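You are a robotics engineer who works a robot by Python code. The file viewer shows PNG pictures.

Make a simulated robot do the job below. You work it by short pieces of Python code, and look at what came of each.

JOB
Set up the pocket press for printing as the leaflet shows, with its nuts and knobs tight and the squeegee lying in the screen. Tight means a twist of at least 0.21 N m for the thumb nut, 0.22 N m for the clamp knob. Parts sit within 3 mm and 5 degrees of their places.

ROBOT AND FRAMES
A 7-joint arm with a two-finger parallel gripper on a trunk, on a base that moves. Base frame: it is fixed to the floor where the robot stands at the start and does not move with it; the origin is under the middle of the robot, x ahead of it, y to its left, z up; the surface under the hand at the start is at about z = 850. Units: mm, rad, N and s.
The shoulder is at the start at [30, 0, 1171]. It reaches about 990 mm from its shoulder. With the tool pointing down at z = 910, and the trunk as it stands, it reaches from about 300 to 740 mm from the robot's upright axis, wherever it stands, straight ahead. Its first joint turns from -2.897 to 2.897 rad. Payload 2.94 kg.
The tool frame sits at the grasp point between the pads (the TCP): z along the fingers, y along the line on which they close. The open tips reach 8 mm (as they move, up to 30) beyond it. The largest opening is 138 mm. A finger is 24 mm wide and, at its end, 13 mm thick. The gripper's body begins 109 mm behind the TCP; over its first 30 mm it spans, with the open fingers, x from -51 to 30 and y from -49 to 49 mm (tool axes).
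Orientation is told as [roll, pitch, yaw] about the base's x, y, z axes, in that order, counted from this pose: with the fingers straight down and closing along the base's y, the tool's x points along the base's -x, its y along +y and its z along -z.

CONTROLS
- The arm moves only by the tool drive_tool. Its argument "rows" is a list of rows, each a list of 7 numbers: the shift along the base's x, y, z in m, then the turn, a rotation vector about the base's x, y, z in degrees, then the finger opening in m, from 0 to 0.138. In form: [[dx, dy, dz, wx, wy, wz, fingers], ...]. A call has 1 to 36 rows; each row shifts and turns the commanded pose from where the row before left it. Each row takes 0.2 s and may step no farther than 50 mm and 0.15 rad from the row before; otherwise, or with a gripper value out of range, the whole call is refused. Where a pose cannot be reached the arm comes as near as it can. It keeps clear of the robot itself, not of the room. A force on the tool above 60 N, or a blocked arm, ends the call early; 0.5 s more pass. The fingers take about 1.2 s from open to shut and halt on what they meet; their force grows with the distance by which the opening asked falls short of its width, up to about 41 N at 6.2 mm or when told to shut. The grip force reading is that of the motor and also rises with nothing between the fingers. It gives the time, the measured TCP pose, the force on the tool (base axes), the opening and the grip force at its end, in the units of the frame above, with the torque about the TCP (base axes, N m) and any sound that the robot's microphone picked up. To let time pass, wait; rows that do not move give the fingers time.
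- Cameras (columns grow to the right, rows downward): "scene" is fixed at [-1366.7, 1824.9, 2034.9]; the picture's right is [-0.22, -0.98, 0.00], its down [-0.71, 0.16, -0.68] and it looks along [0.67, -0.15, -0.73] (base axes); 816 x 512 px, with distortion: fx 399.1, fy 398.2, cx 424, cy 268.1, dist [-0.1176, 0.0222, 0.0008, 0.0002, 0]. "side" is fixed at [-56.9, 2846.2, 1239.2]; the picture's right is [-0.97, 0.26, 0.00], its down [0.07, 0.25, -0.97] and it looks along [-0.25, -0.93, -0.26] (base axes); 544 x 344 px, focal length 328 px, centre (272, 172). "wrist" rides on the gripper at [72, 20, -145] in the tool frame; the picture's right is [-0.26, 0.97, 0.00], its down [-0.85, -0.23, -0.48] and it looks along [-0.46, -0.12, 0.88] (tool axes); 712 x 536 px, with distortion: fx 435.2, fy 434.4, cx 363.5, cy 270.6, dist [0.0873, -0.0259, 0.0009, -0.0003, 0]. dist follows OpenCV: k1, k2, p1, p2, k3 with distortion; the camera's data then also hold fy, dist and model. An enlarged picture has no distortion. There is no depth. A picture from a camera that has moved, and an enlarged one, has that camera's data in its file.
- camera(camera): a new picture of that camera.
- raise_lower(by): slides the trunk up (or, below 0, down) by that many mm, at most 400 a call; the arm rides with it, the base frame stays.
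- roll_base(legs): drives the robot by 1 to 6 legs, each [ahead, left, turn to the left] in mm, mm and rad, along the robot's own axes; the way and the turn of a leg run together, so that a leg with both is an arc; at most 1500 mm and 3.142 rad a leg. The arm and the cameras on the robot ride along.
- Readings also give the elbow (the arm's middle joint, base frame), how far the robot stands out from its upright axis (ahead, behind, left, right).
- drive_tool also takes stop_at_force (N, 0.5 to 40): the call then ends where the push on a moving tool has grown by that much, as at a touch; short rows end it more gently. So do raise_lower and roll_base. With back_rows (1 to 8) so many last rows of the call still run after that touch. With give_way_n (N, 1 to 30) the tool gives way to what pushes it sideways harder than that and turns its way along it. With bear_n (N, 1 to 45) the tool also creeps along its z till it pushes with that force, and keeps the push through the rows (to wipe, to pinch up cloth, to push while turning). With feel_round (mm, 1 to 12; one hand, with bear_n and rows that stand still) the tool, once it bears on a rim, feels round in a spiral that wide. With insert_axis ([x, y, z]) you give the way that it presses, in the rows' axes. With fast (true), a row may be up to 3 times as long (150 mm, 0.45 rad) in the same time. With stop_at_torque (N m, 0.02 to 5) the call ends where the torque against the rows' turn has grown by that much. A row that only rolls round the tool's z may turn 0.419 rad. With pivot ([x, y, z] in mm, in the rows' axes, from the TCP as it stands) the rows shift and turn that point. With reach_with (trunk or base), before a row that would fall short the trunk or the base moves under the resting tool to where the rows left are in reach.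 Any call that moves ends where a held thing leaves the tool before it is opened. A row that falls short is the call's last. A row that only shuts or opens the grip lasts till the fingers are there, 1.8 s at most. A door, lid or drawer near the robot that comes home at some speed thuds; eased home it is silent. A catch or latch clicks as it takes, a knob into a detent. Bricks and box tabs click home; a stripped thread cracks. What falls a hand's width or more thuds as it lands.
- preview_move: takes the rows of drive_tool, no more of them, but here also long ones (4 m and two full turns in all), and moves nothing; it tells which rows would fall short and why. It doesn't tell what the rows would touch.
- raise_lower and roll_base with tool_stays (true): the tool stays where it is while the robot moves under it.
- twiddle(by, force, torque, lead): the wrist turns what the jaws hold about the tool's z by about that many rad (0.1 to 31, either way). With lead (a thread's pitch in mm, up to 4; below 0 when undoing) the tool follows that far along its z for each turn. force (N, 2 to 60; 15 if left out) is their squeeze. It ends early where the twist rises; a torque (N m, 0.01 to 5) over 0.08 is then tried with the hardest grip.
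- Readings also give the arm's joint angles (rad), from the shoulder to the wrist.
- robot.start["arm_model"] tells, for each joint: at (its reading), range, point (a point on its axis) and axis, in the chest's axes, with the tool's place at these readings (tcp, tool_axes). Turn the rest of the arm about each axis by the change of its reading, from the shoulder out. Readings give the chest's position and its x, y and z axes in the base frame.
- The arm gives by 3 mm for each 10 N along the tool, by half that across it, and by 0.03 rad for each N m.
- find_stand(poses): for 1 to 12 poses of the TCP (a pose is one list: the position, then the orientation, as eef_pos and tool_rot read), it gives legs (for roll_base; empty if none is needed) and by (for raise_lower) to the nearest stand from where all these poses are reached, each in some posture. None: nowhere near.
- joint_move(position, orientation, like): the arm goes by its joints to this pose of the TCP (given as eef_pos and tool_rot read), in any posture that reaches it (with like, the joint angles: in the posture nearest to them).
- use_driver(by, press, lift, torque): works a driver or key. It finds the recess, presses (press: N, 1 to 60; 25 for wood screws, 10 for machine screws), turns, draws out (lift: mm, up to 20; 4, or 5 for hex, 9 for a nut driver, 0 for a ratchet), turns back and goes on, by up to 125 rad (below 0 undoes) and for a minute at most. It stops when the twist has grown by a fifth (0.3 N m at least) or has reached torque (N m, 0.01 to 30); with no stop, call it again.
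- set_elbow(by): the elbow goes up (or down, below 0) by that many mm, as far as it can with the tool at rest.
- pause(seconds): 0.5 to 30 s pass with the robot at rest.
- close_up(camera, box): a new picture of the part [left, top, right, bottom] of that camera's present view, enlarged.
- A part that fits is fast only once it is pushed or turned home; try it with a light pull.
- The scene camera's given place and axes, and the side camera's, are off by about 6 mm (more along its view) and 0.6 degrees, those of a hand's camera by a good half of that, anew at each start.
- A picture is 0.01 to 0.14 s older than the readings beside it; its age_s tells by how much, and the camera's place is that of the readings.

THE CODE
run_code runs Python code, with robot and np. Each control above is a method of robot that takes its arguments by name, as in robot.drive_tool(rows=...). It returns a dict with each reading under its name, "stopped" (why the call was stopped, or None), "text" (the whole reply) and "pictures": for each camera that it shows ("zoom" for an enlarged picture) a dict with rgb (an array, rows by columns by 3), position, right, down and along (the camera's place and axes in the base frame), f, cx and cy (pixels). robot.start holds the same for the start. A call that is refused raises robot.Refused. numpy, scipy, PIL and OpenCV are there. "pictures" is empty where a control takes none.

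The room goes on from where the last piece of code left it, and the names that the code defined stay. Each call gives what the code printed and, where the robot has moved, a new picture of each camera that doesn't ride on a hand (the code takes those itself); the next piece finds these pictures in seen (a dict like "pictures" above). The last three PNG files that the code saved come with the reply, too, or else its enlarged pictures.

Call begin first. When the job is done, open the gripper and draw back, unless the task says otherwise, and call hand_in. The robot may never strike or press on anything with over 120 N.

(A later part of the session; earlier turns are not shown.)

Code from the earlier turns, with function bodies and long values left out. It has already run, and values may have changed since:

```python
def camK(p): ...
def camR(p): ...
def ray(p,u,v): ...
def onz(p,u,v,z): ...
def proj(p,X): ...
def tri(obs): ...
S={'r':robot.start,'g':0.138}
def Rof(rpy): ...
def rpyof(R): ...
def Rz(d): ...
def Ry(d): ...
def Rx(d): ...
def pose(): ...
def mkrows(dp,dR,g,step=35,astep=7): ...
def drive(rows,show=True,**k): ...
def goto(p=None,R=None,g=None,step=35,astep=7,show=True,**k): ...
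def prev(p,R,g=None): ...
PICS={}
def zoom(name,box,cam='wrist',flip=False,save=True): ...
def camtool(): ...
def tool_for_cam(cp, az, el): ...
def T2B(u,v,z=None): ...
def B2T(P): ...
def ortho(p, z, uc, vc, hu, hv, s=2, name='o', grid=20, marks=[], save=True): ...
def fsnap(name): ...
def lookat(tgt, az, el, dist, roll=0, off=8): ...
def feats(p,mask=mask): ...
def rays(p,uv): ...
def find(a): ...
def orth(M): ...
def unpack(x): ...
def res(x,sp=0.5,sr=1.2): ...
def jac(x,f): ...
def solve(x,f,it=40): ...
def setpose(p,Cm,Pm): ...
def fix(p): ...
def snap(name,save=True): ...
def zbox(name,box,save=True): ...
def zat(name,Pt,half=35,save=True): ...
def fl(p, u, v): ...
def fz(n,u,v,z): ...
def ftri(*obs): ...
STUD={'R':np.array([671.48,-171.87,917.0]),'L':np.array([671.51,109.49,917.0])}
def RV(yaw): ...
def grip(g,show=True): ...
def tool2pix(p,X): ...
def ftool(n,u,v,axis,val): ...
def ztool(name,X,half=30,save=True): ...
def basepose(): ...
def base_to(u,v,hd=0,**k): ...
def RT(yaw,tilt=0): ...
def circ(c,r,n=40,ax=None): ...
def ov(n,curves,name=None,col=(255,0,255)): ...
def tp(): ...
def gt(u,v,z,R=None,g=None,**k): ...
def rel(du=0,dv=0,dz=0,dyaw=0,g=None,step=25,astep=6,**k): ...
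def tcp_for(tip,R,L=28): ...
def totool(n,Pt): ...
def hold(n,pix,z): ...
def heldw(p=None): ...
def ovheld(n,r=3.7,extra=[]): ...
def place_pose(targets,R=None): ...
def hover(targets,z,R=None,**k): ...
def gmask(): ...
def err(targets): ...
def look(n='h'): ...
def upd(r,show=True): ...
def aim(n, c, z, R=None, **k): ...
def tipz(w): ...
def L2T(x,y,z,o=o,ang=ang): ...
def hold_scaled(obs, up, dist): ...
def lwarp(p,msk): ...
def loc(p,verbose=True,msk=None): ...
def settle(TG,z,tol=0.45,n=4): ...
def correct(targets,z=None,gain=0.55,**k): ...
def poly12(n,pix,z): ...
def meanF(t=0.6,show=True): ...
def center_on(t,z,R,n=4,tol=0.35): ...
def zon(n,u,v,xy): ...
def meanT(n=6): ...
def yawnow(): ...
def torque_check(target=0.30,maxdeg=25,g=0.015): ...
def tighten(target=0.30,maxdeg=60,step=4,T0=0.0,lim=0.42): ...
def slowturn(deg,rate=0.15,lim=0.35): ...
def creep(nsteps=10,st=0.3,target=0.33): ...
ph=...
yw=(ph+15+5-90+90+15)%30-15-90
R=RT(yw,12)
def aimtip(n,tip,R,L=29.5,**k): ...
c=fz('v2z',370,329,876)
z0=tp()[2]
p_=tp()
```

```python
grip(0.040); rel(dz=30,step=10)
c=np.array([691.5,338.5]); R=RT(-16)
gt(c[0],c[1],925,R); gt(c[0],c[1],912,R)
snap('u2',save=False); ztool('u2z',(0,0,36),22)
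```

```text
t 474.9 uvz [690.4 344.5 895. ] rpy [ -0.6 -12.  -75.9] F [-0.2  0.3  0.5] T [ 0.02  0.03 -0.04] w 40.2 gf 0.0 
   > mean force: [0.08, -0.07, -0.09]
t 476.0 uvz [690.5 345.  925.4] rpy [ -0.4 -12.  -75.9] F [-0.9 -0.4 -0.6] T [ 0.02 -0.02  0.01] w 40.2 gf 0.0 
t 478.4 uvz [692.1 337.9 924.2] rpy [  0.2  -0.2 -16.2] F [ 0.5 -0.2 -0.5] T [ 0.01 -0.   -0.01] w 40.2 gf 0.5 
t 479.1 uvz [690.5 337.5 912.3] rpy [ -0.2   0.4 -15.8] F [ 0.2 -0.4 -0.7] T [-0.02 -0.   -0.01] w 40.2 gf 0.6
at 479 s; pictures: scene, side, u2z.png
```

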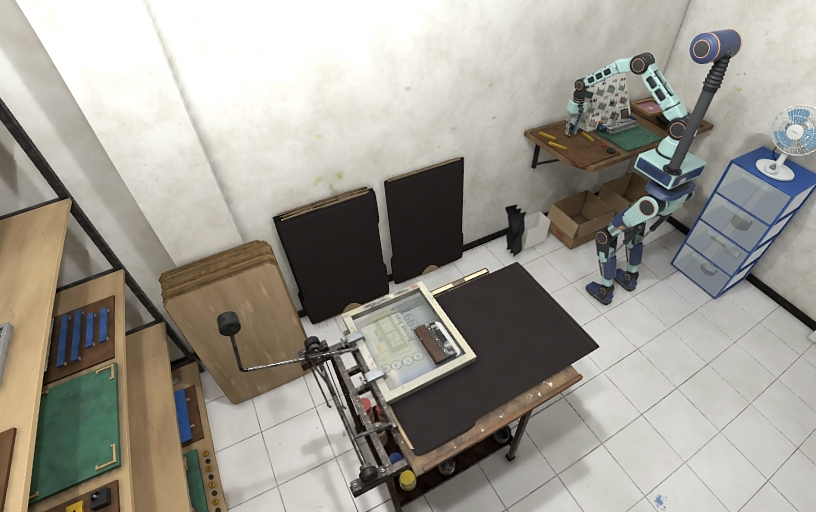

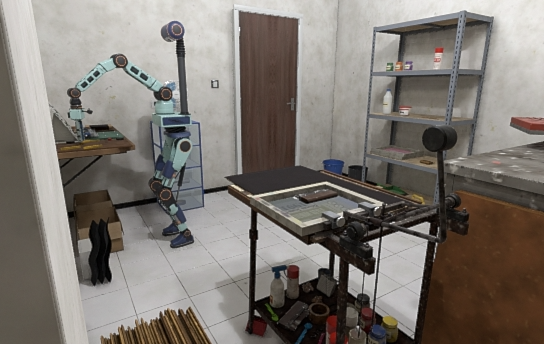

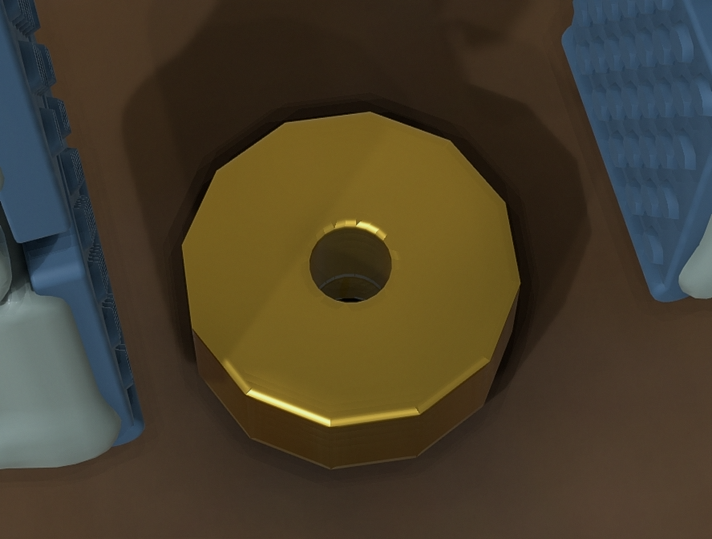

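```python
c=fz('u2z',350.5,263.5,876); print(c,totool('u2z',c))
aim('u2',c,893.5,R,step=4,stop_at_force=4)
grip(0.031); grip(0.015)
snap('u3',save=False); ztool('u3z',(0,0,18),22)
```

```text
[691.11 337.48 876.  ] [-0.71  0.2  36.26]
t 480.5 uvz [691.4 338.2 893.6] rpy [  0.3  -0.4 -16. ] F [0.4 0.9 0.7] T [-0.02 -0.    0.01] w 40.2 gf 0.2 
t 481.1 uvz [691.4 338.5 893.3] rpy [  0.3  -0.4 -16. ] F [0.2 1.2 0.3] T [ 0.02 -0.04 -0.03] w 31.2 gf 0.0 
   > mean force: [-0.35, 0.22, -0.19]
t 481.9 uvz [691.4 338.5 893.4] rpy [  0.3  -0.4 -16. ] F [ 0.  -0.3  0.3] T [ 0.01 -0.01 -0.01] w 27.6 gf 40.5 
   > mean force: [0.15, -0.08, 0.34]
at 482 s; pictures: scene, side, u3z.png
```

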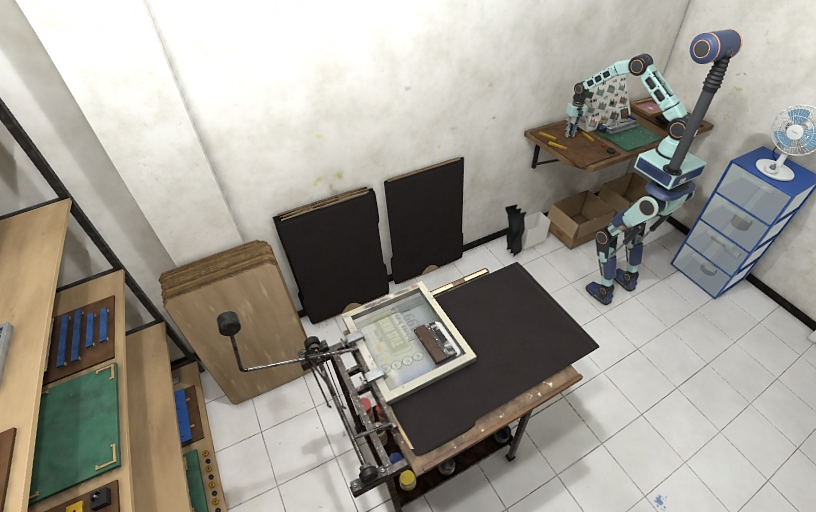

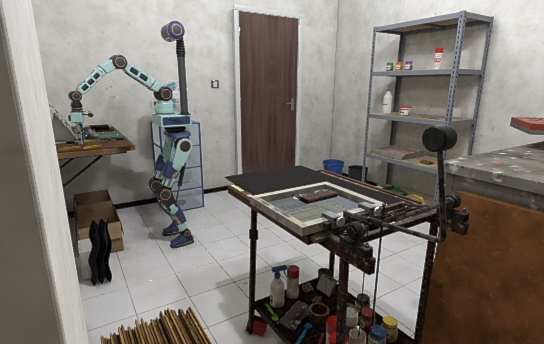

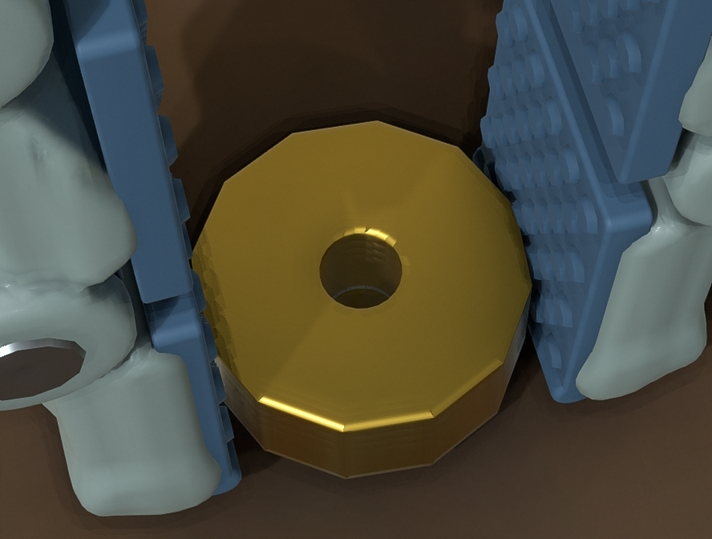

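```python
grip(0.036); rel(dyaw=-15); grip(0.031); grip(0.015)
snap('u3',save=False); ztool('u3z',(0,0,18),22)
```

```text
t 482.6 uvz [691.4 338.5 893.4] rpy [  0.3  -0.4 -16. ] F [-0.6 -0.   0.1] T [0.01 0.04 0.01] w 35.6 gf 0.0 
   > mean force: [0.13, 0.26, 0.27]
t 483.5 uvz [690.3 339.5 894.4] rpy [  0.5  -0.3 -31.4] F [-0.5 -0.6 -0.2] T [-0.01  0.01 -0.03] w 35.6 gf 0.4 
t 484.0 uvz [690.3 339.5 894.3] rpy [  0.4  -0.4 -30.9] F [ 0.2  0.2 -0.9] T [0.01 0.01 0.  ] w 31.6 gf 0.2 
   > mean force: [0.35, 0.17, -0.08]
t 484.8 uvz [690.3 339.5 894.3] rpy [  0.4  -0.4 -30.9] F [1.4 0.4 0.6] T [ 0.02 -0.02 -0.02] w 26.0 gf 41.2 
   > mean force: [0.08, 0.12, 0.12]
at 485 s; pictures: scene, side, u3z.png
```

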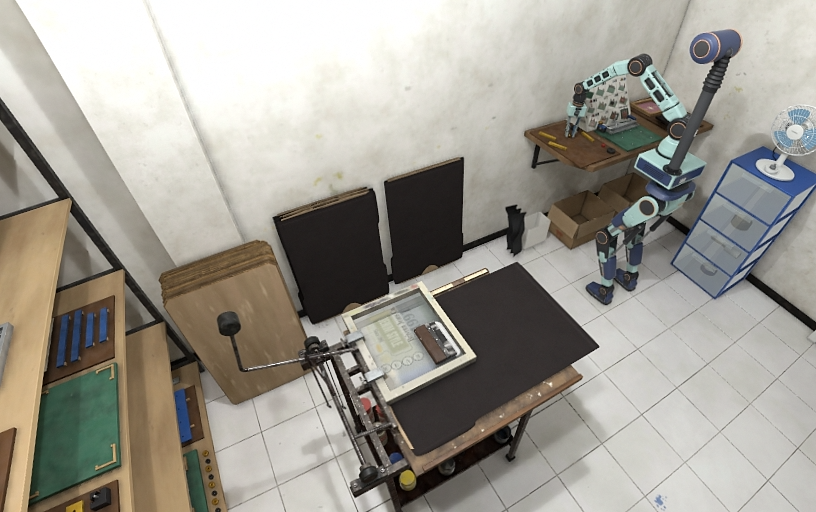

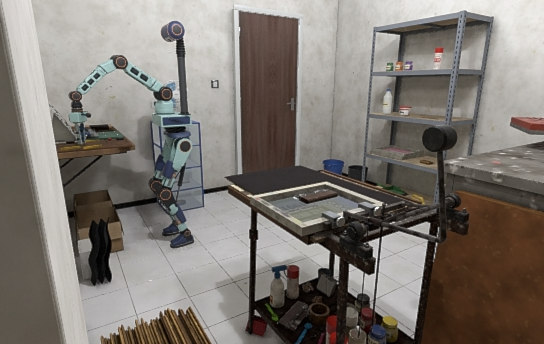

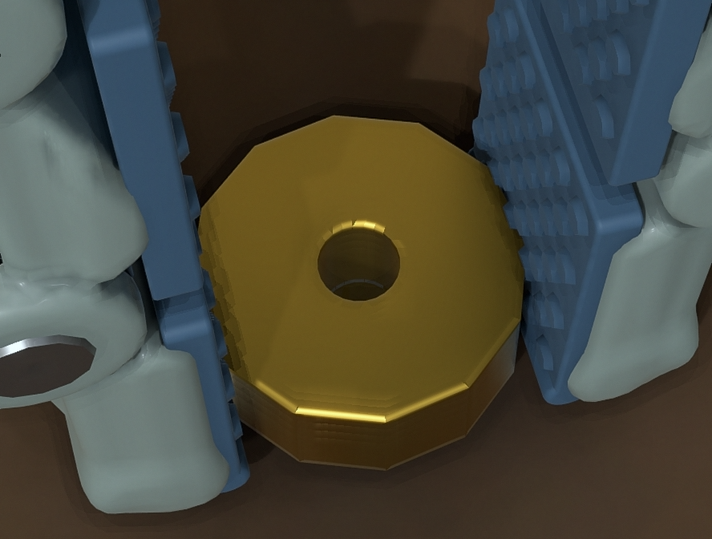

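```python
hold('u3z',[(359,262.5)],875.8)
rel(dz=8,step=4); rel(dz=110)
gt(600,200,1010,RT(0))
base_to(95,-20)
TG=[STUD['R']]
gt(640,-172,1000)
hover(TG,955,RT(0),step=15)
settle(TG,937,tol=0.4,n=5)
ztool('hz',(0,0,25),28); ovheld('hz',3.4,extra=[circ(t,2) for t in TG])
```

```text
held [[-0.7  -0.51 18.39]] up [-0.01  0.01 -1.  ] world [array([691.15, 338.64, 875.8 ])] 0.0
t 485.7 uvz [689.8 339.3 900.1] rpy [  0.3  -0.3 -30.9] F [ 0.8  0.3 -0.7] T [ 0.    0.01 -0.02] w 26.0 gf 40.6 
t 487.2 uvz [ 691.3  339.2 1010.9] rpy [  0.3  -0.4 -30.9] F [ 0.1  0.6 -0.6] T [-0.03  0.03 -0.04] w 26.0 gf 40.5 
t 488.7 uvz [ 599.5  200.4 1011.2] rpy [-0.1 -0.1 -0.3] F [ 0.1  1.1 -0.4] T [-0.02 -0.04  0.01] w 26.0 gf 40.8 
t 491.4 uvz [ 601.9  -41.  1010.8] rpy [-0.1  0.1 -0.3] F [-0.2 -0.1 -0.5] T [-0.03 -0.   -0.02] w 26.0 gf 41.1 
base (array([ 97.34, -14.5 ]), np.float64(-0.08529439779770343)) [556.0, 283.0, 283.0, 283.0]
t 492.7 uvz [ 639.7 -172.6 1000. ] rpy [-0.1  0.  -0.4] F [-0.1  0.4 -0.6] T [-0.03 -0.    0.03] w 26.0 gf 40.5 
t 493.7 uvz [ 670.7 -172.6  972.9] rpy [ 0.2 -0.4  0.1] F [-0.8 -0.5 -1.1] T [-0.03 -0.02  0.  ] w 26.0 gf 40.2 
loc n 71 d [ 0.86 -0.29 -0.33] [ 0.34  0.43 -0.12] res 0.06
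held at [[672.52, -173.47, 954.72]] err [-1.04  1.6 ] dyaw 0.00 tilt [-0.12  0.24]
loc n 50 d [ 0.84 -1.14 -1.13] [-1.14 -0.15  0.16] res 0.07
held at [[671.64, -172.42, 937.19]] err [-0.16  0.55] dyaw 0.00 tilt [-0.12  0.22]
loc n 50 d [0.69 0.04 0.35] [ 0.44 -0.14 -0.15] res 0.06
held at [[671.97, -171.54, 937.42]] err [-0.49 -0.33] dyaw 0.00 tilt [-0.11  0.24]
loc n 51 d [ 0.53 -0.58 -1.03] [-0.49 -0.02  0.1 ] res 0.05
held at [[671.61, -172.47, 936.14]] err [-0.13  0.6 ] dyaw 0.00 tilt [-0.12  0.22]
loc n 52 d [ 0.6  -0.57 -0.06] [-0.73 -0.32  0.29] res 0.06
held at [[671.57, -171.33, 937.5]] err [-0.09 -0.54] dyaw 0.00 tilt [-0.08  0.27]
at 496 s; pictures: scene, side, hz.png
```

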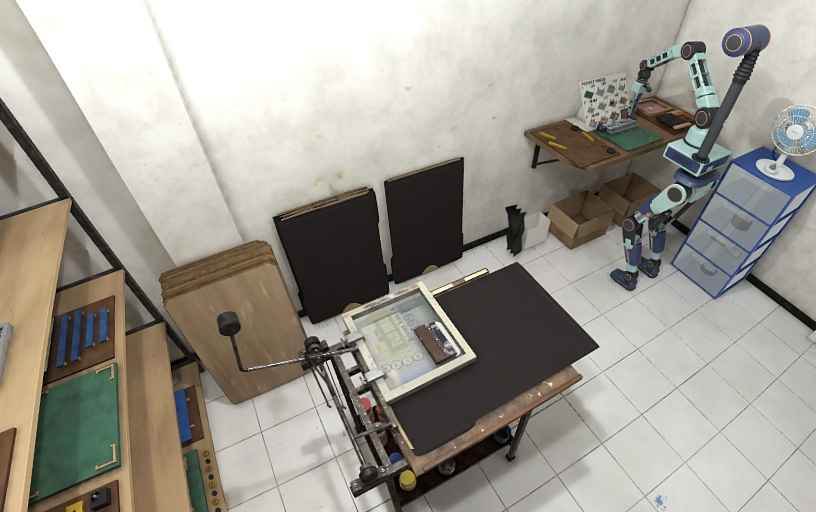

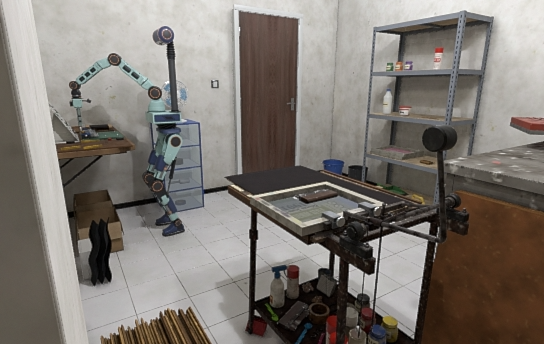

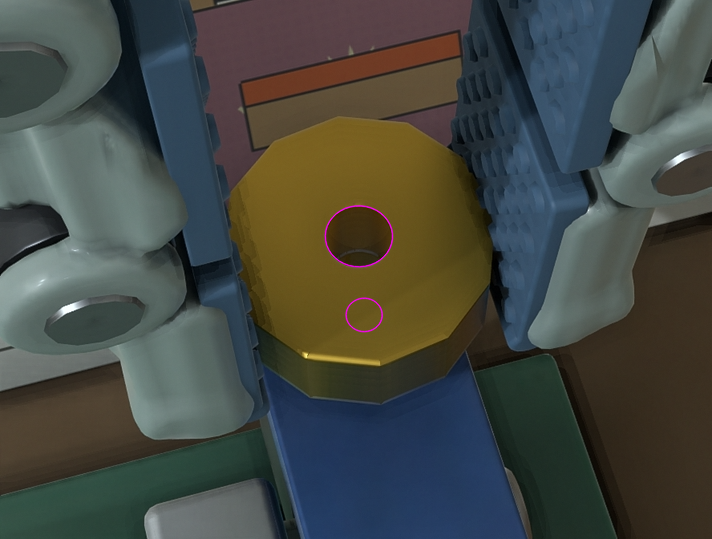

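```python
r=rel(dz=-17,step=1.2,stop_at_force=5)
meanF(); look(); err(TG)
if heldw()[0][0,2]<925.5:
    r=drive([[0,0,0,0,0,-12,S['g']]]*12,bear_n=3,stop_at_torque=0.12)
    meanF(); look(); err(TG)
    r=rel(dz=2.5,step=0.5,stop_at_force=5); f=meanF()
    look(); err(TG)
ztool('hz',(0,0,25),28)
```

```text
t 499.6 uvz [ 670.7 -170.6  942.3] rpy [ 0.2 -0.4  0.1] F [-0.2 -0.1  0.5] T [ 0.01 -0.01 -0.01] w 26.0 gf 41.2 STOP
   > stopped in row 15: the force on the tool changed by as much as was asked
meanF [-0.21 -0.08  0.27] T [-0.02  0.01  0.04] z 942.3
loc n 48 d [ 0.14 -1.19 -0.84] [-0.85 -0.18  0.1 ] res 0.06
held at [[671.59, -171.78, 923.67]] err [-0.11 -0.09] dyaw 0.00 tilt [-0.09  0.29]
t 503.2 uvz [ 671.3 -170.   942.3] rpy [   0.3   -0.1 -144.4] F [3.4 1.1 1.8] T [0.02 0.03 0.04] w 26.0 gf 40.9 
meanF [3.36 0.39 2.52] T [0.04 0.02 0.01] z 942.3
loc n 55 d [ 0.59 -1.43 -0.59] [-0.1   0.69  0.31] res 0.06
held at [[671.04, -171.99, 923.45]] err [0.44 0.12] dyaw 0.00 tilt [-0.16 -0.13]
t 505.0 uvz [ 671.3 -170.   942.3] rpy [   0.5    0.1 -144.5] F [ 3.2  0.4 -1.5] T [-0.01 -0.06  0.03] w 26.0 gf 40.7 
meanF [ 3.56  0.03 -1.62] T [-0.05 -0.08  0.01] z 942.3
loc n 53 d [ 0.52 -1.52 -0.6 ] [-0.36  0.52 -0.22] res 0.05
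held at [[671.02, -172.03, 923.45]] err [0.46 0.16] dyaw 0.00 tilt [-0.24 -0.13]
at 506 s; pictures: scene, side, hz.png
```

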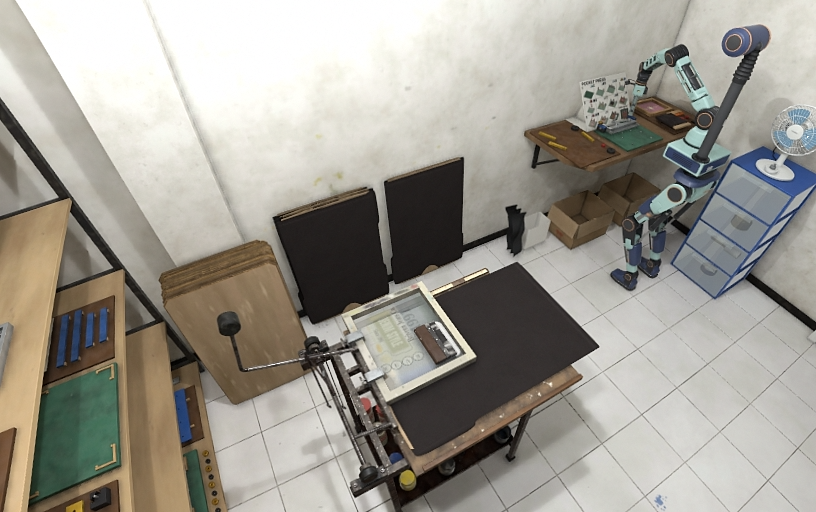

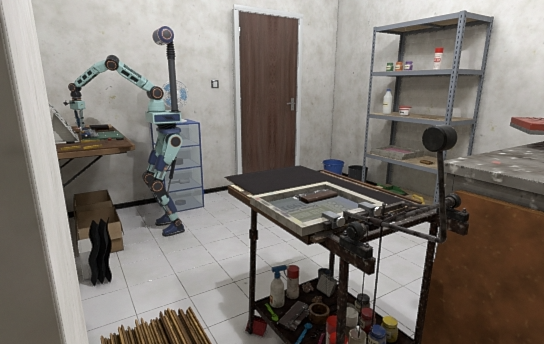

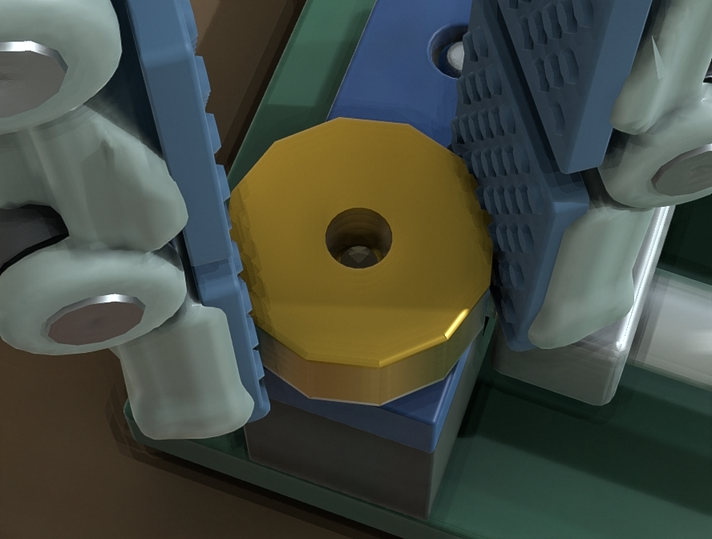

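```python
rel(dz=-1.2); grip(0.038)
rel(dyaw=144,astep=15)
center_on((671.35,-171.9),941.5,RT(0),n=3,tol=0.55)
r=robot.twiddle(by=31,force=15,torque=0.36,lead=1.0); upd(r)
look(); ztool('hz2',(0,0,20),25)
```

```text
t 506.0 uvz [ 671.3 -170.   942.3] rpy [   0.5    0.1 -144.4] F [ 3.5 -0.4  1.6] T [-0.05 -0.03  0.02] w 26.0 gf 40.6 
t 506.9 uvz [ 671.9 -171.8  941.8] rpy [   0.1   -0.4 -144.1] F [-0.3 -0.2  0.5] T [-0.01  0.02 -0.03] w 38.0 gf 0.3 
   > mean force: [0.84, 0.21, -0.07]
t 509.4 uvz [ 671.5 -171.3  942.3] rpy [ 0.2 -0.6  0.1] F [ 0.6 -0.3  0.6] T [-0.01 -0.01 -0.01] w 38.0 gf 0.1 
loc n 59 d [-0.49 -0.06 -1.18] [-0.31  0.41  0.07] res 0.05
held at [[670.69, -171.38, 921.52]] err [ 0.66 -0.52] dyaw 0.00 tilt [-0.49 -0.19]
loc n 58 d [ 0.14 -0.05 -1.11] [-0.76  0.03  0.19] res 0.06
held at [[671.26, -171.87, 921.42]] err [ 0.09 -0.03] dyaw 0.00 tilt [ 0.11 -0.47]
t 576.3 uvz [ 671.1 -172.   938.8] rpy [  0.2   0.3 159.3] F [ 0.2  0.1 -0.6] T [0.01 0.03 0.02] w 41.3 gf 0.4 
   > mean force: [-0.08, 0.24, 0.16] | fingers rolled: 22.34 | strokes: 8
loc n 79 d [ 0.24 -0.98 -0.68] [-0.3   1.58  0.19] res 0.06
at 576 s; pictures: scene, side, hz2.png
```

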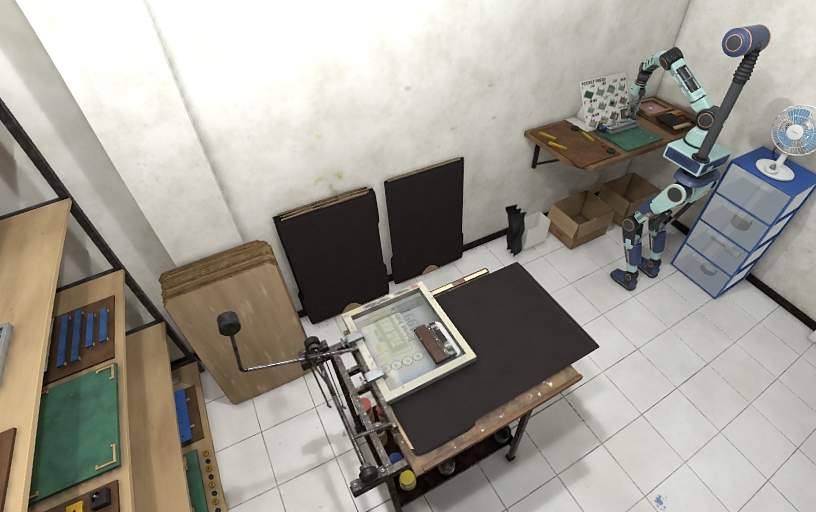

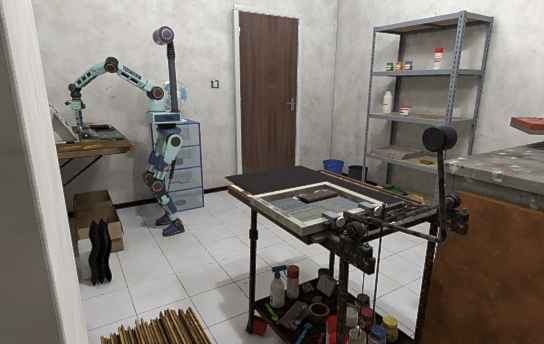

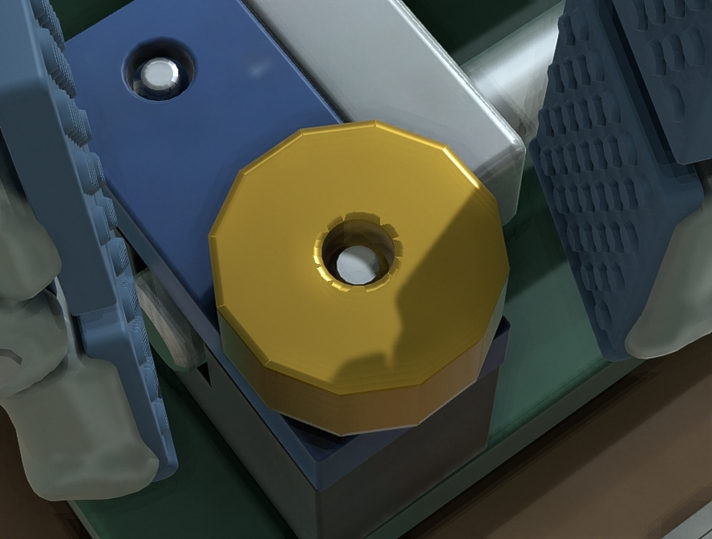

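```python
print(S['r']['joint angles'])
r=robot.twiddle(by=6,force=15,torque=0.36,lead=1.0); upd(r); print(r['joint angles'])
look(); ztool('hz2',(0,0,20),25)
```

```text
[-0.211, 0.908, -0.757, 1.503, 0.689, 1.007, 2.773]
t 599.8 uvz [ 671.3 -170.9  937.7] rpy [  -0.1    0.1 -150.9] F [-0.4  0.1 -0.5] T [ 0.01 -0.01  0.01] w 39.4 gf 0.0 STOP
   > mean force: [-0.19, 0.1, 0.14] | fingers rolled: 2.478 | strokes: 3 | stopped: the twist at the wrist rose to the torque asked for
[-0.098, 0.843, -0.569, 1.501, 0.52, 0.951, 2.009]
loc n 60 d [ 0.49 -1.22 -0.32] [-0.23  0.59 -0.48] res 0.04
at 600 s; pictures: scene, side, hz2.png
```

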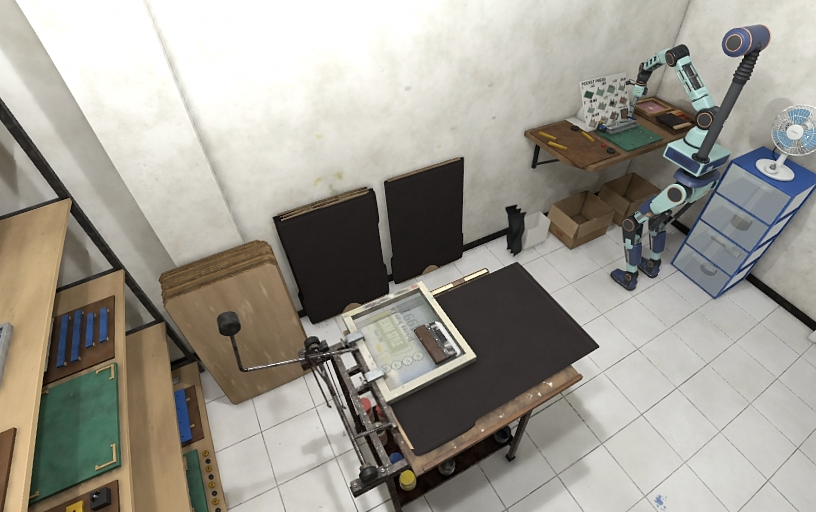

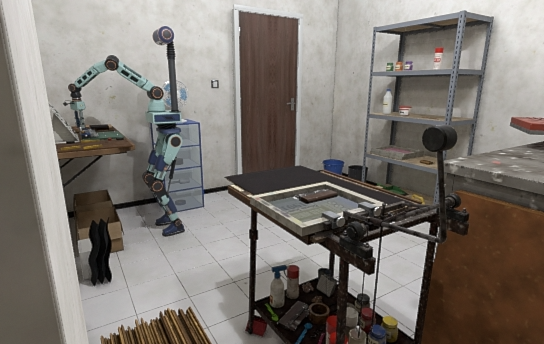

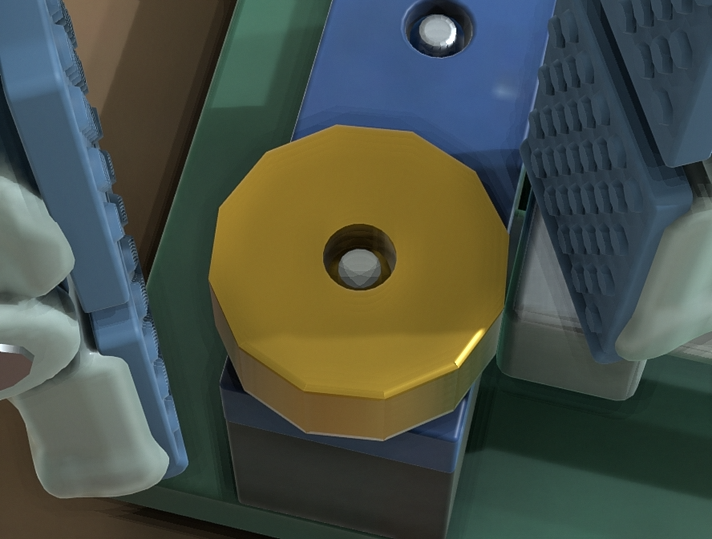

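```python
print(zon('hz2',360,257,(671.35,-171.9)))
def verify(lim=0.30,g=0.015,maxdeg=16):
    grip(g); T,F=meanT(3); print('grip T',T[2])
    for k in range(2):
        y0=yawnow(); t0=meanT(3)[0][2]
        r=drive([[0,0,0,0,0,-0.8,g]]*int(maxdeg/0.8),False,stop_at_torque=max(0.1,lim-t0))
        print('from T %.2f turned %.2f'%(t0,(yawnow()-y0+180)%360-180),r['stopped'],r['gripper_width'],[l for l in r['text'].split('\n') if 'sound' in l or 'heard' in l])
verify()
```

```text
[ 671.34 -171.86  919.84]
t 600.5 uvz [ 671.3 -171.   937.6] rpy [  -0.1    0.1 -150.9] F [1.3 0.4 0.3] T [0.02 0.02 0.01] w 26.0 gf 41.0 
   > mean force: [0.16, 0.18, 0.32]
grip T 0.03
from T 0.08 turned -0.34 stopped in row 3: the torque grew by the amount asked; the commanded pose is now the measured one 26.0 []
from T -0.02 turned -0.11 stopped in row 3: the torque grew by the amount asked; the commanded pose is now the measured one 26.0 []
at 607 s; pictures: scene, side
```

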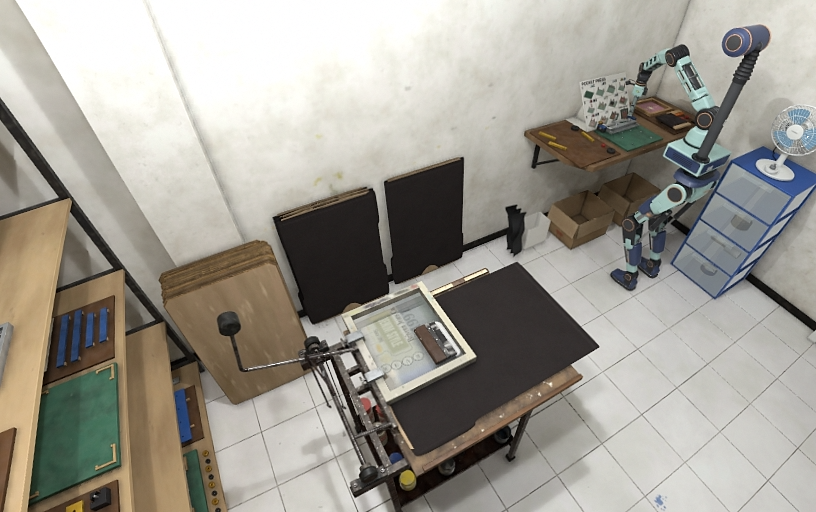

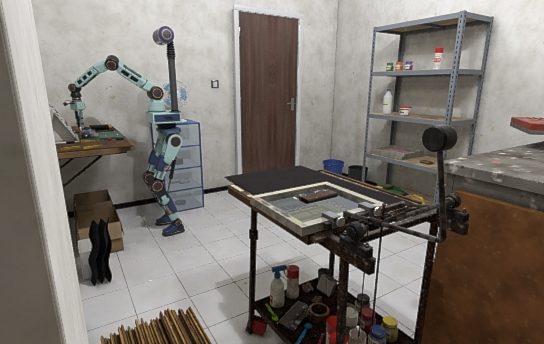

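```python
grip(0.042); rel(dz=45,step=10,stop_at_force=5)
gt(650,-172,1000); rel(dyaw=143.6,astep=12); print(yawnow())
gt(655,109.5,1000,RT(-7.3)); gt(671.2,109.5,965)
center_on((671.2,109.45),955,RT(-7.3),n=2,tol=0.55)
rel(dz=-17,step=4,stop_at_force=4)
center_on((671.2,109.45),938,RT(-7.3),n=2,tol=0.55)
verify()
```

```text
t 607.6 uvz [ 671.4 -170.9  937.6] rpy [   0.1    0.1 -151.2] F [-0.7 -0.3  0.3] T [0.02 0.02 0.04] w 41.8 gf 0.1 
   > mean force: [0.03, 0.07, -0.08]
t 609.9 uvz [ 671.9 -169.8  984.7] rpy [   0.2    0.1 -151.2] F [ 0.5 -0.6 -0.2] T [-0.01 -0.01  0.  ] w 41.8 gf 0.1 
t 610.5 uvz [ 649.  -171.8  996.7] rpy [   0.2    0.2 -151.2] F [0.3 0.7 0.3] T [ 0.01 -0.   -0.02] w 41.8 gf 0.0 
t 613.2 uvz [ 648.8 -172.   999.1] rpy [-0.3  0.  -7.4] F [-0.1 -0.4 -0.3] T [ 0.03  0.02 -0.04] w 41.8 gf 0.0 
-7.41915417547224
t 615.4 uvz [ 655.4  108.7 1000.5] rpy [ 0.1  0.1 -7.6] F [ 0.3 -0.4 -0.1] T [ 0.02  0.   -0.03] w 41.8 gf 0.1 
t 616.2 uvz [669.8 109.2 962.9] rpy [ 0.5  0.2 -7.6] F [-0.4  0.   0.6] T [-0.01 -0.01  0.  ] w 41.8 gf 0.1 
loc n 72 d [ 1.01  1.45 -0.28] [-1.3  -0.32  0.69] res 0.07
held at [[671.52, 110.71, 942.77]] err [-0.32 -1.26] dyaw 0.00 tilt [ 0.22 -0.43]
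loc n 67 d [-0.1   0.54  0.17] [-0.89  0.07 -0.39] res 0.05
held at [[671.03, 109.21, 935.57]] err [0.17 0.24] dyaw 0.00 tilt [ 0.14 -0.42]
t 618.3 uvz [671.4 108.7 938.6] rpy [ 0.5  0.1 -7.6] F [-0.1 -0.7  0.5] T [ 0.03  0.01 -0.03] w 41.8 gf 0.1 
loc n 61 d [-0.27  0.58 -0.54] [-0.53  0.24 -0.08] res 0.06
held at [[671.25, 109.38, 918.25]] err [-0.05  0.07] dyaw 0.00 tilt [ 0.14 -0.39]
t 619.1 uvz [671.4 109.2 938.7] rpy [ 0.3 -0.2 -7.5] F [0.2 1.1 1.1] T [-0.02  0.02  0.04] w 25.9 gf 41.0 
   > mean force: [0.0, 0.43, -0.1]
grip T 0.05333333333333332
from T 0.08 turned -0.29 stopped in row 3: the torque grew by the amount asked; the commanded pose is now the measured one 25.9 []
from T -0.05 turned -0.57 stopped in row 3: the torque grew by the amount asked; the commanded pose is now the measured one 25.9 []
at 626 s; pictures: scene, side
```

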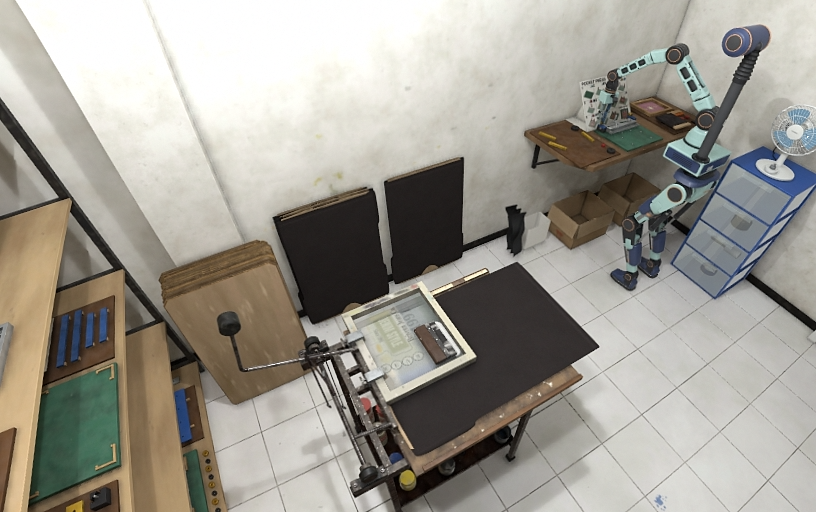

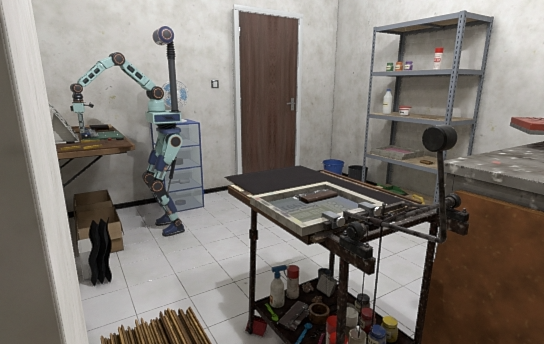

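```python
grip(0.042); rel(dz=45,step=10,stop_at_force=5)
gt(620,60,1020,g=0.138)
p,R=lookat((620,-31,890),0,78,300,0,off=8); print(B2T(p))
goto(p,R); loc(snap('q0')); zat('q0a',(645,-31,925),55); zat('q0b',(545,-31,875),85)
```

```text
t 626.2 uvz [671.4 109.2 938.7] rpy [ 0.2 -0.3 -8.3] F [ 0.3  0.5 -0.1] T [ 0.02  0.02 -0.02] w 41.6 gf 0.2 
   > mean force: [0.0, 0.25, -0.2]
t 628.4 uvz [671.  108.8 983.9] rpy [ 0.2 -0.3 -8.3] F [ 0.5 -0.3  0.1] T [ 0.02 -0.03 -0.02] w 41.6 gf 0.1 
t 629.4 uvz [ 619.7   61.  1019.4] rpy [ 0.3 -0.3 -8.3] F [0.1 0.6 0.5] T [-0.04  0.01 -0.01] w 138.0 gf 0.0 
[ 610.85  -31.16 1030.31]
t 630.7 uvz [ 610.1  -32.4 1030.7] rpy [ 2.3  8.3 15.5] F [0.3 0.2 0.5] T [-0.03 -0.02  0.01] w 138.0 gf 0.0 
loc n 129 d [ 0.19  0.12 -0.14] [ 0.98 -0.34 -0.54] res 0.04
at 631 s; pictures: scene, side, q0.png, q0a.png, q0b.png
```

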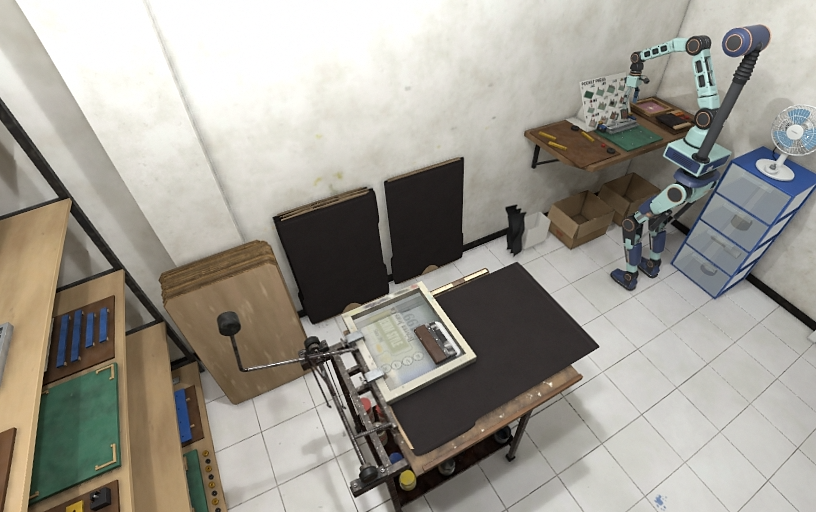

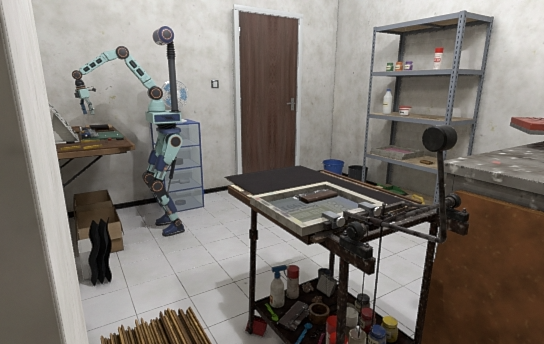

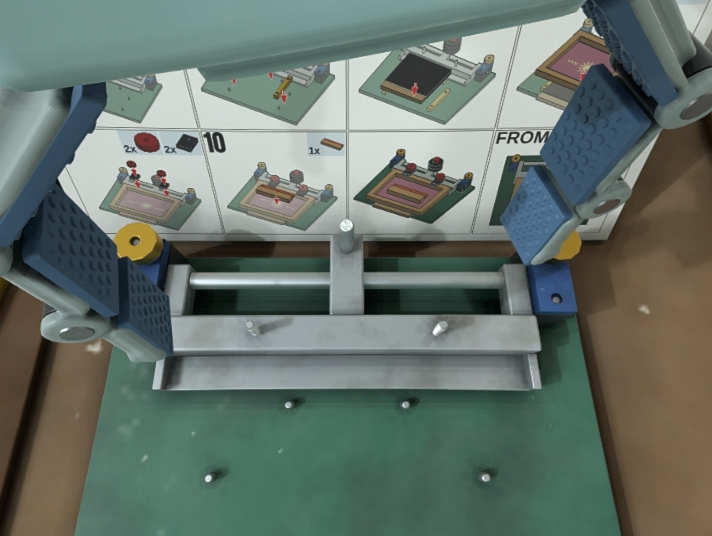

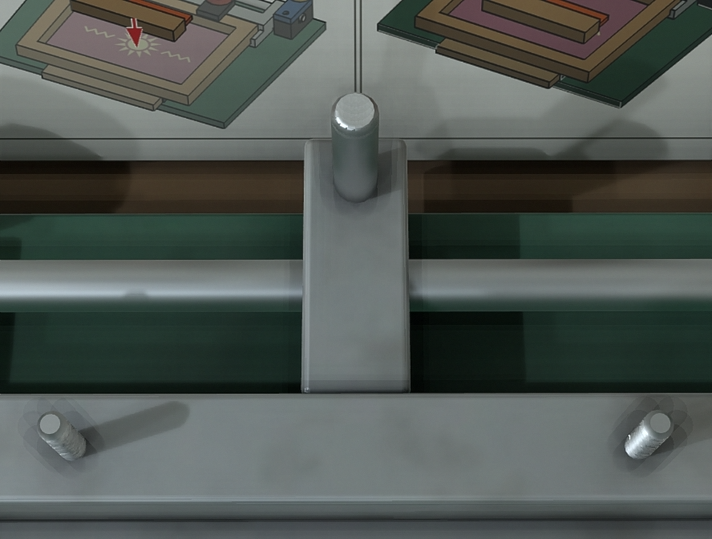

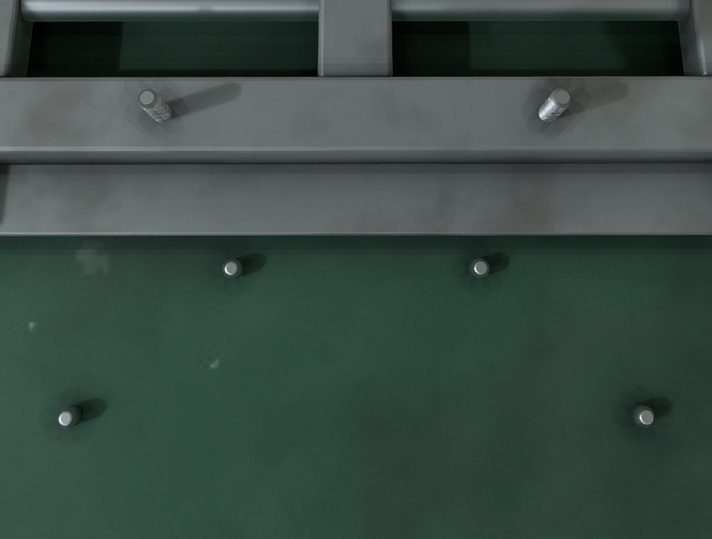

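```python
p,R=lookat((590,-31,890),0,42,330,0,off=8); print(B2T(p))
goto(p,R); loc(snap('q1')); zat('q1a',(645,-31,925),55); zat('q1b',(545,-31,875),85)
```

```text
[ 477.83  -31.16 1018.21]
t 632.1 uvz [ 498.6  -30.5 1020. ] rpy [ -6.5 -21.5  16.5] F [ 0.1 -0.2 -0.6] T [-0.04  0.02 -0.01] w 138.0 gf 0.0 
   > out of reach, approached as far as the arm can: row 6 (row 6: the arm would meet the robot's body; short by 19.0 mm and 0.087 rad)
loc n 225 d [-0.44 -0.52  0.7 ] [-0.31 -0.73  0.04] res 0.04
at 632 s; pictures: scene, side, q1.png, q1a.png, q1b.png
```

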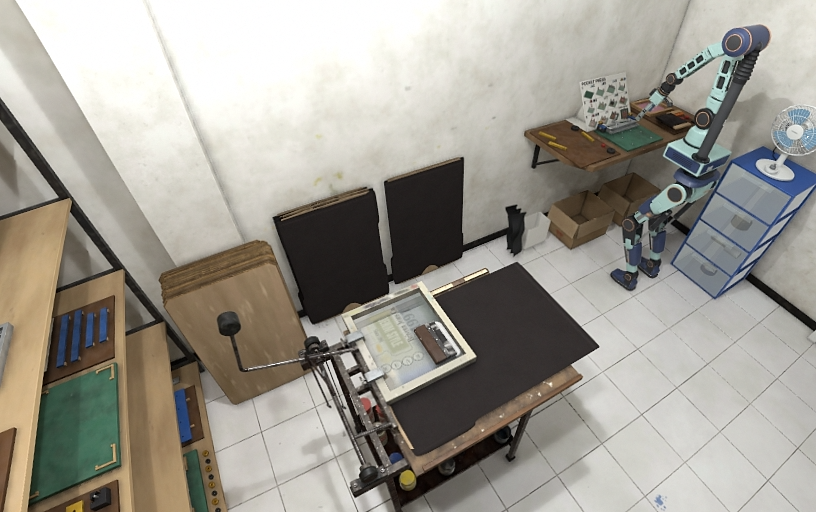

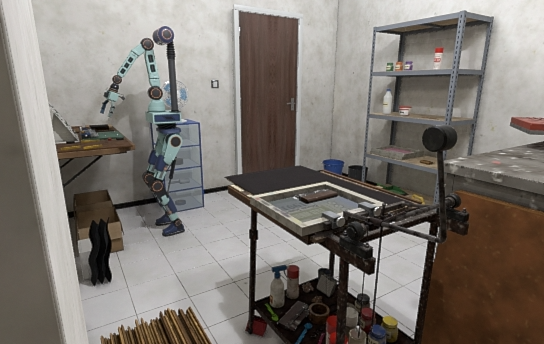

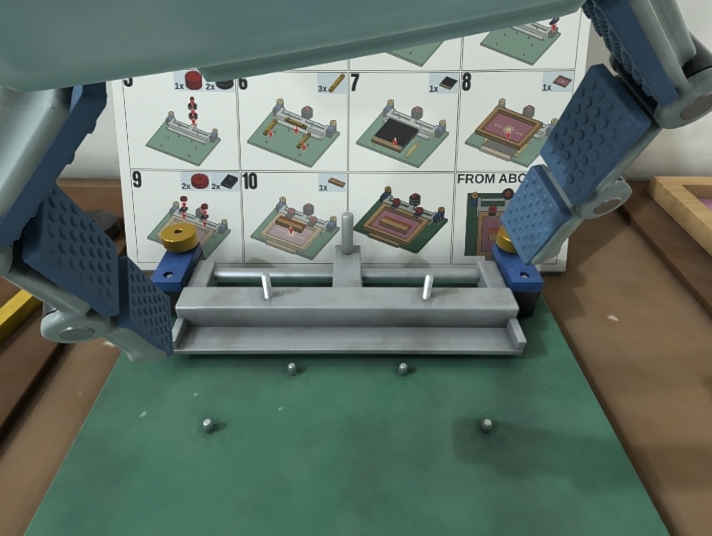

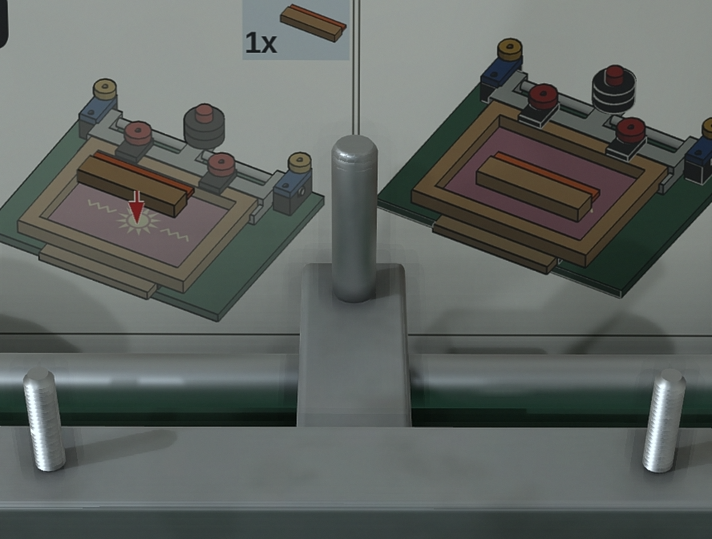

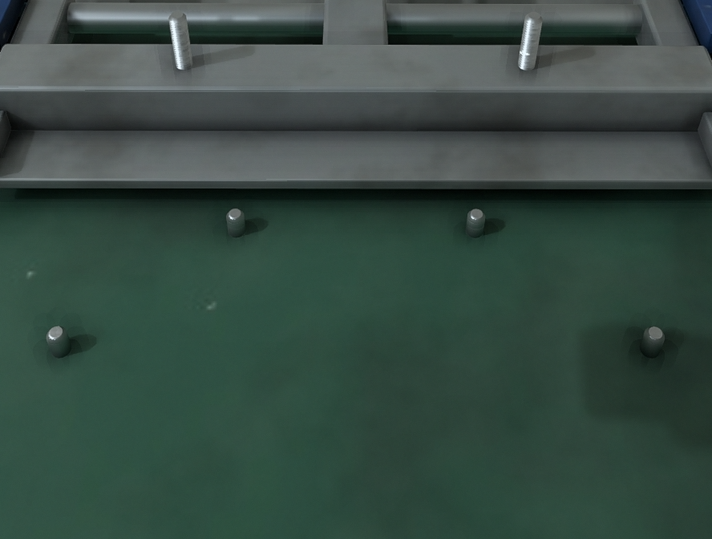

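```python
L={'post':(('q0a',354.5,111),('q1a',354.5,144)),'csL':(('q0a',49,423),('q1a',38,373)),'csR':(('q0a',660,422),('q1a',671,374)),
'bL':(('q0b',231,268),('q1b',234.5,213.5)),'bR':(('q0b',481,268),('q1b',476.5,214)),'sL':(('q0b',65.5,419),('q1b',55,332)),'sR':(('q0b',646,417.5),('q1b',654.5,333)),
'ledge':(('q0b',356,235),('q1b',356,181)),'tail':(('q0a',356,140),('q1a',354,264)),'barfront':(('q0b',356,150),('q1b',356,92)),'barback':(('q0a',356,394),('q1a',356,427))}
Q={}
for k,v in L.items(): Q[k],e=ftri(*v); print(k,Q[k],e)
print('fL',fz('b0',233.5,472,875),'fR',fz('b0',454.5,469,875),'sL',fz('b0',241.5,369,875),'sR',fz('b0',445,367,875))
gt(560,0,1030,RT(0),0.07)
base_to(95,200)
gt(451,232,990); gt(451,232,935)
snap('w1'); zat('w1z',(451,232,874),38)
```

```text
post [675.56 -30.88 935.44] [0.1 0.1]
csL [613.6   29.4  923.18] [0.4 0.4]
csR [613.63 -91.15 923.4 ] [0. 0.]
bL [568.16   8.97 874.93] [0.1 0.1]
bR [568.11 -71.43 875.01] [0.1 0.1]
sL [524.22  57.51 875.54] [0.4 0.4]
sR [ 524.51 -119.9   874.99] [0. 0.]
ledge [578.03 -31.31 879.8 ] [0.1 0.1]
tail [687.   -30.99 895.1 ] [0.2 0.2]
barfront [602.24 -31.31 897.83] [0.1 0.1]
barback [625.05 -31.18 899.36] [0.5 0.6]
fL [443.94  57.45 875.  ] fR [ 443.89 -120.18  875.  ] sL [523.97  57.78 875.  ] sR [ 523.7  -120.52  875.  ]
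t 633.4 uvz [ 558.5   -1.4 1029.2] rpy [-0.1  0.3 -0.3] F [-1.2  0.1 -0.7] T [-0.01 -0.03 -0.01] w 70.1 gf 0.4 
t 635.9 uvz [ 556.5  211.1 1030.1] rpy [ 0.   0.  -0.2] F [-0.1 -0.8 -0.2] T [ 0.04 -0.02  0.  ] w 70.1 gf 0.0 
base (array([ 93.75, 198.05]), np.float64(0.0292971612284596)) [512.0, 283.0, 283.0, 283.0]
t 637.2 uvz [450.3 233.8 989.4] rpy [-0.1 -0.1 -0.2] F [ 0.   0.7 -0.2] T [-0.03 -0.    0.05] w 70.1 gf 0.0 
t 638.0 uvz [452.  231.3 934.3] rpy [ 0.1  0.1 -0.3] F [ 0.1 -0.5 -0.8] T [-0.   -0.04 -0.03] w 70.1 gf 0.0
at 638 s; pictures: scene, side, w1.png, w1z.png
```

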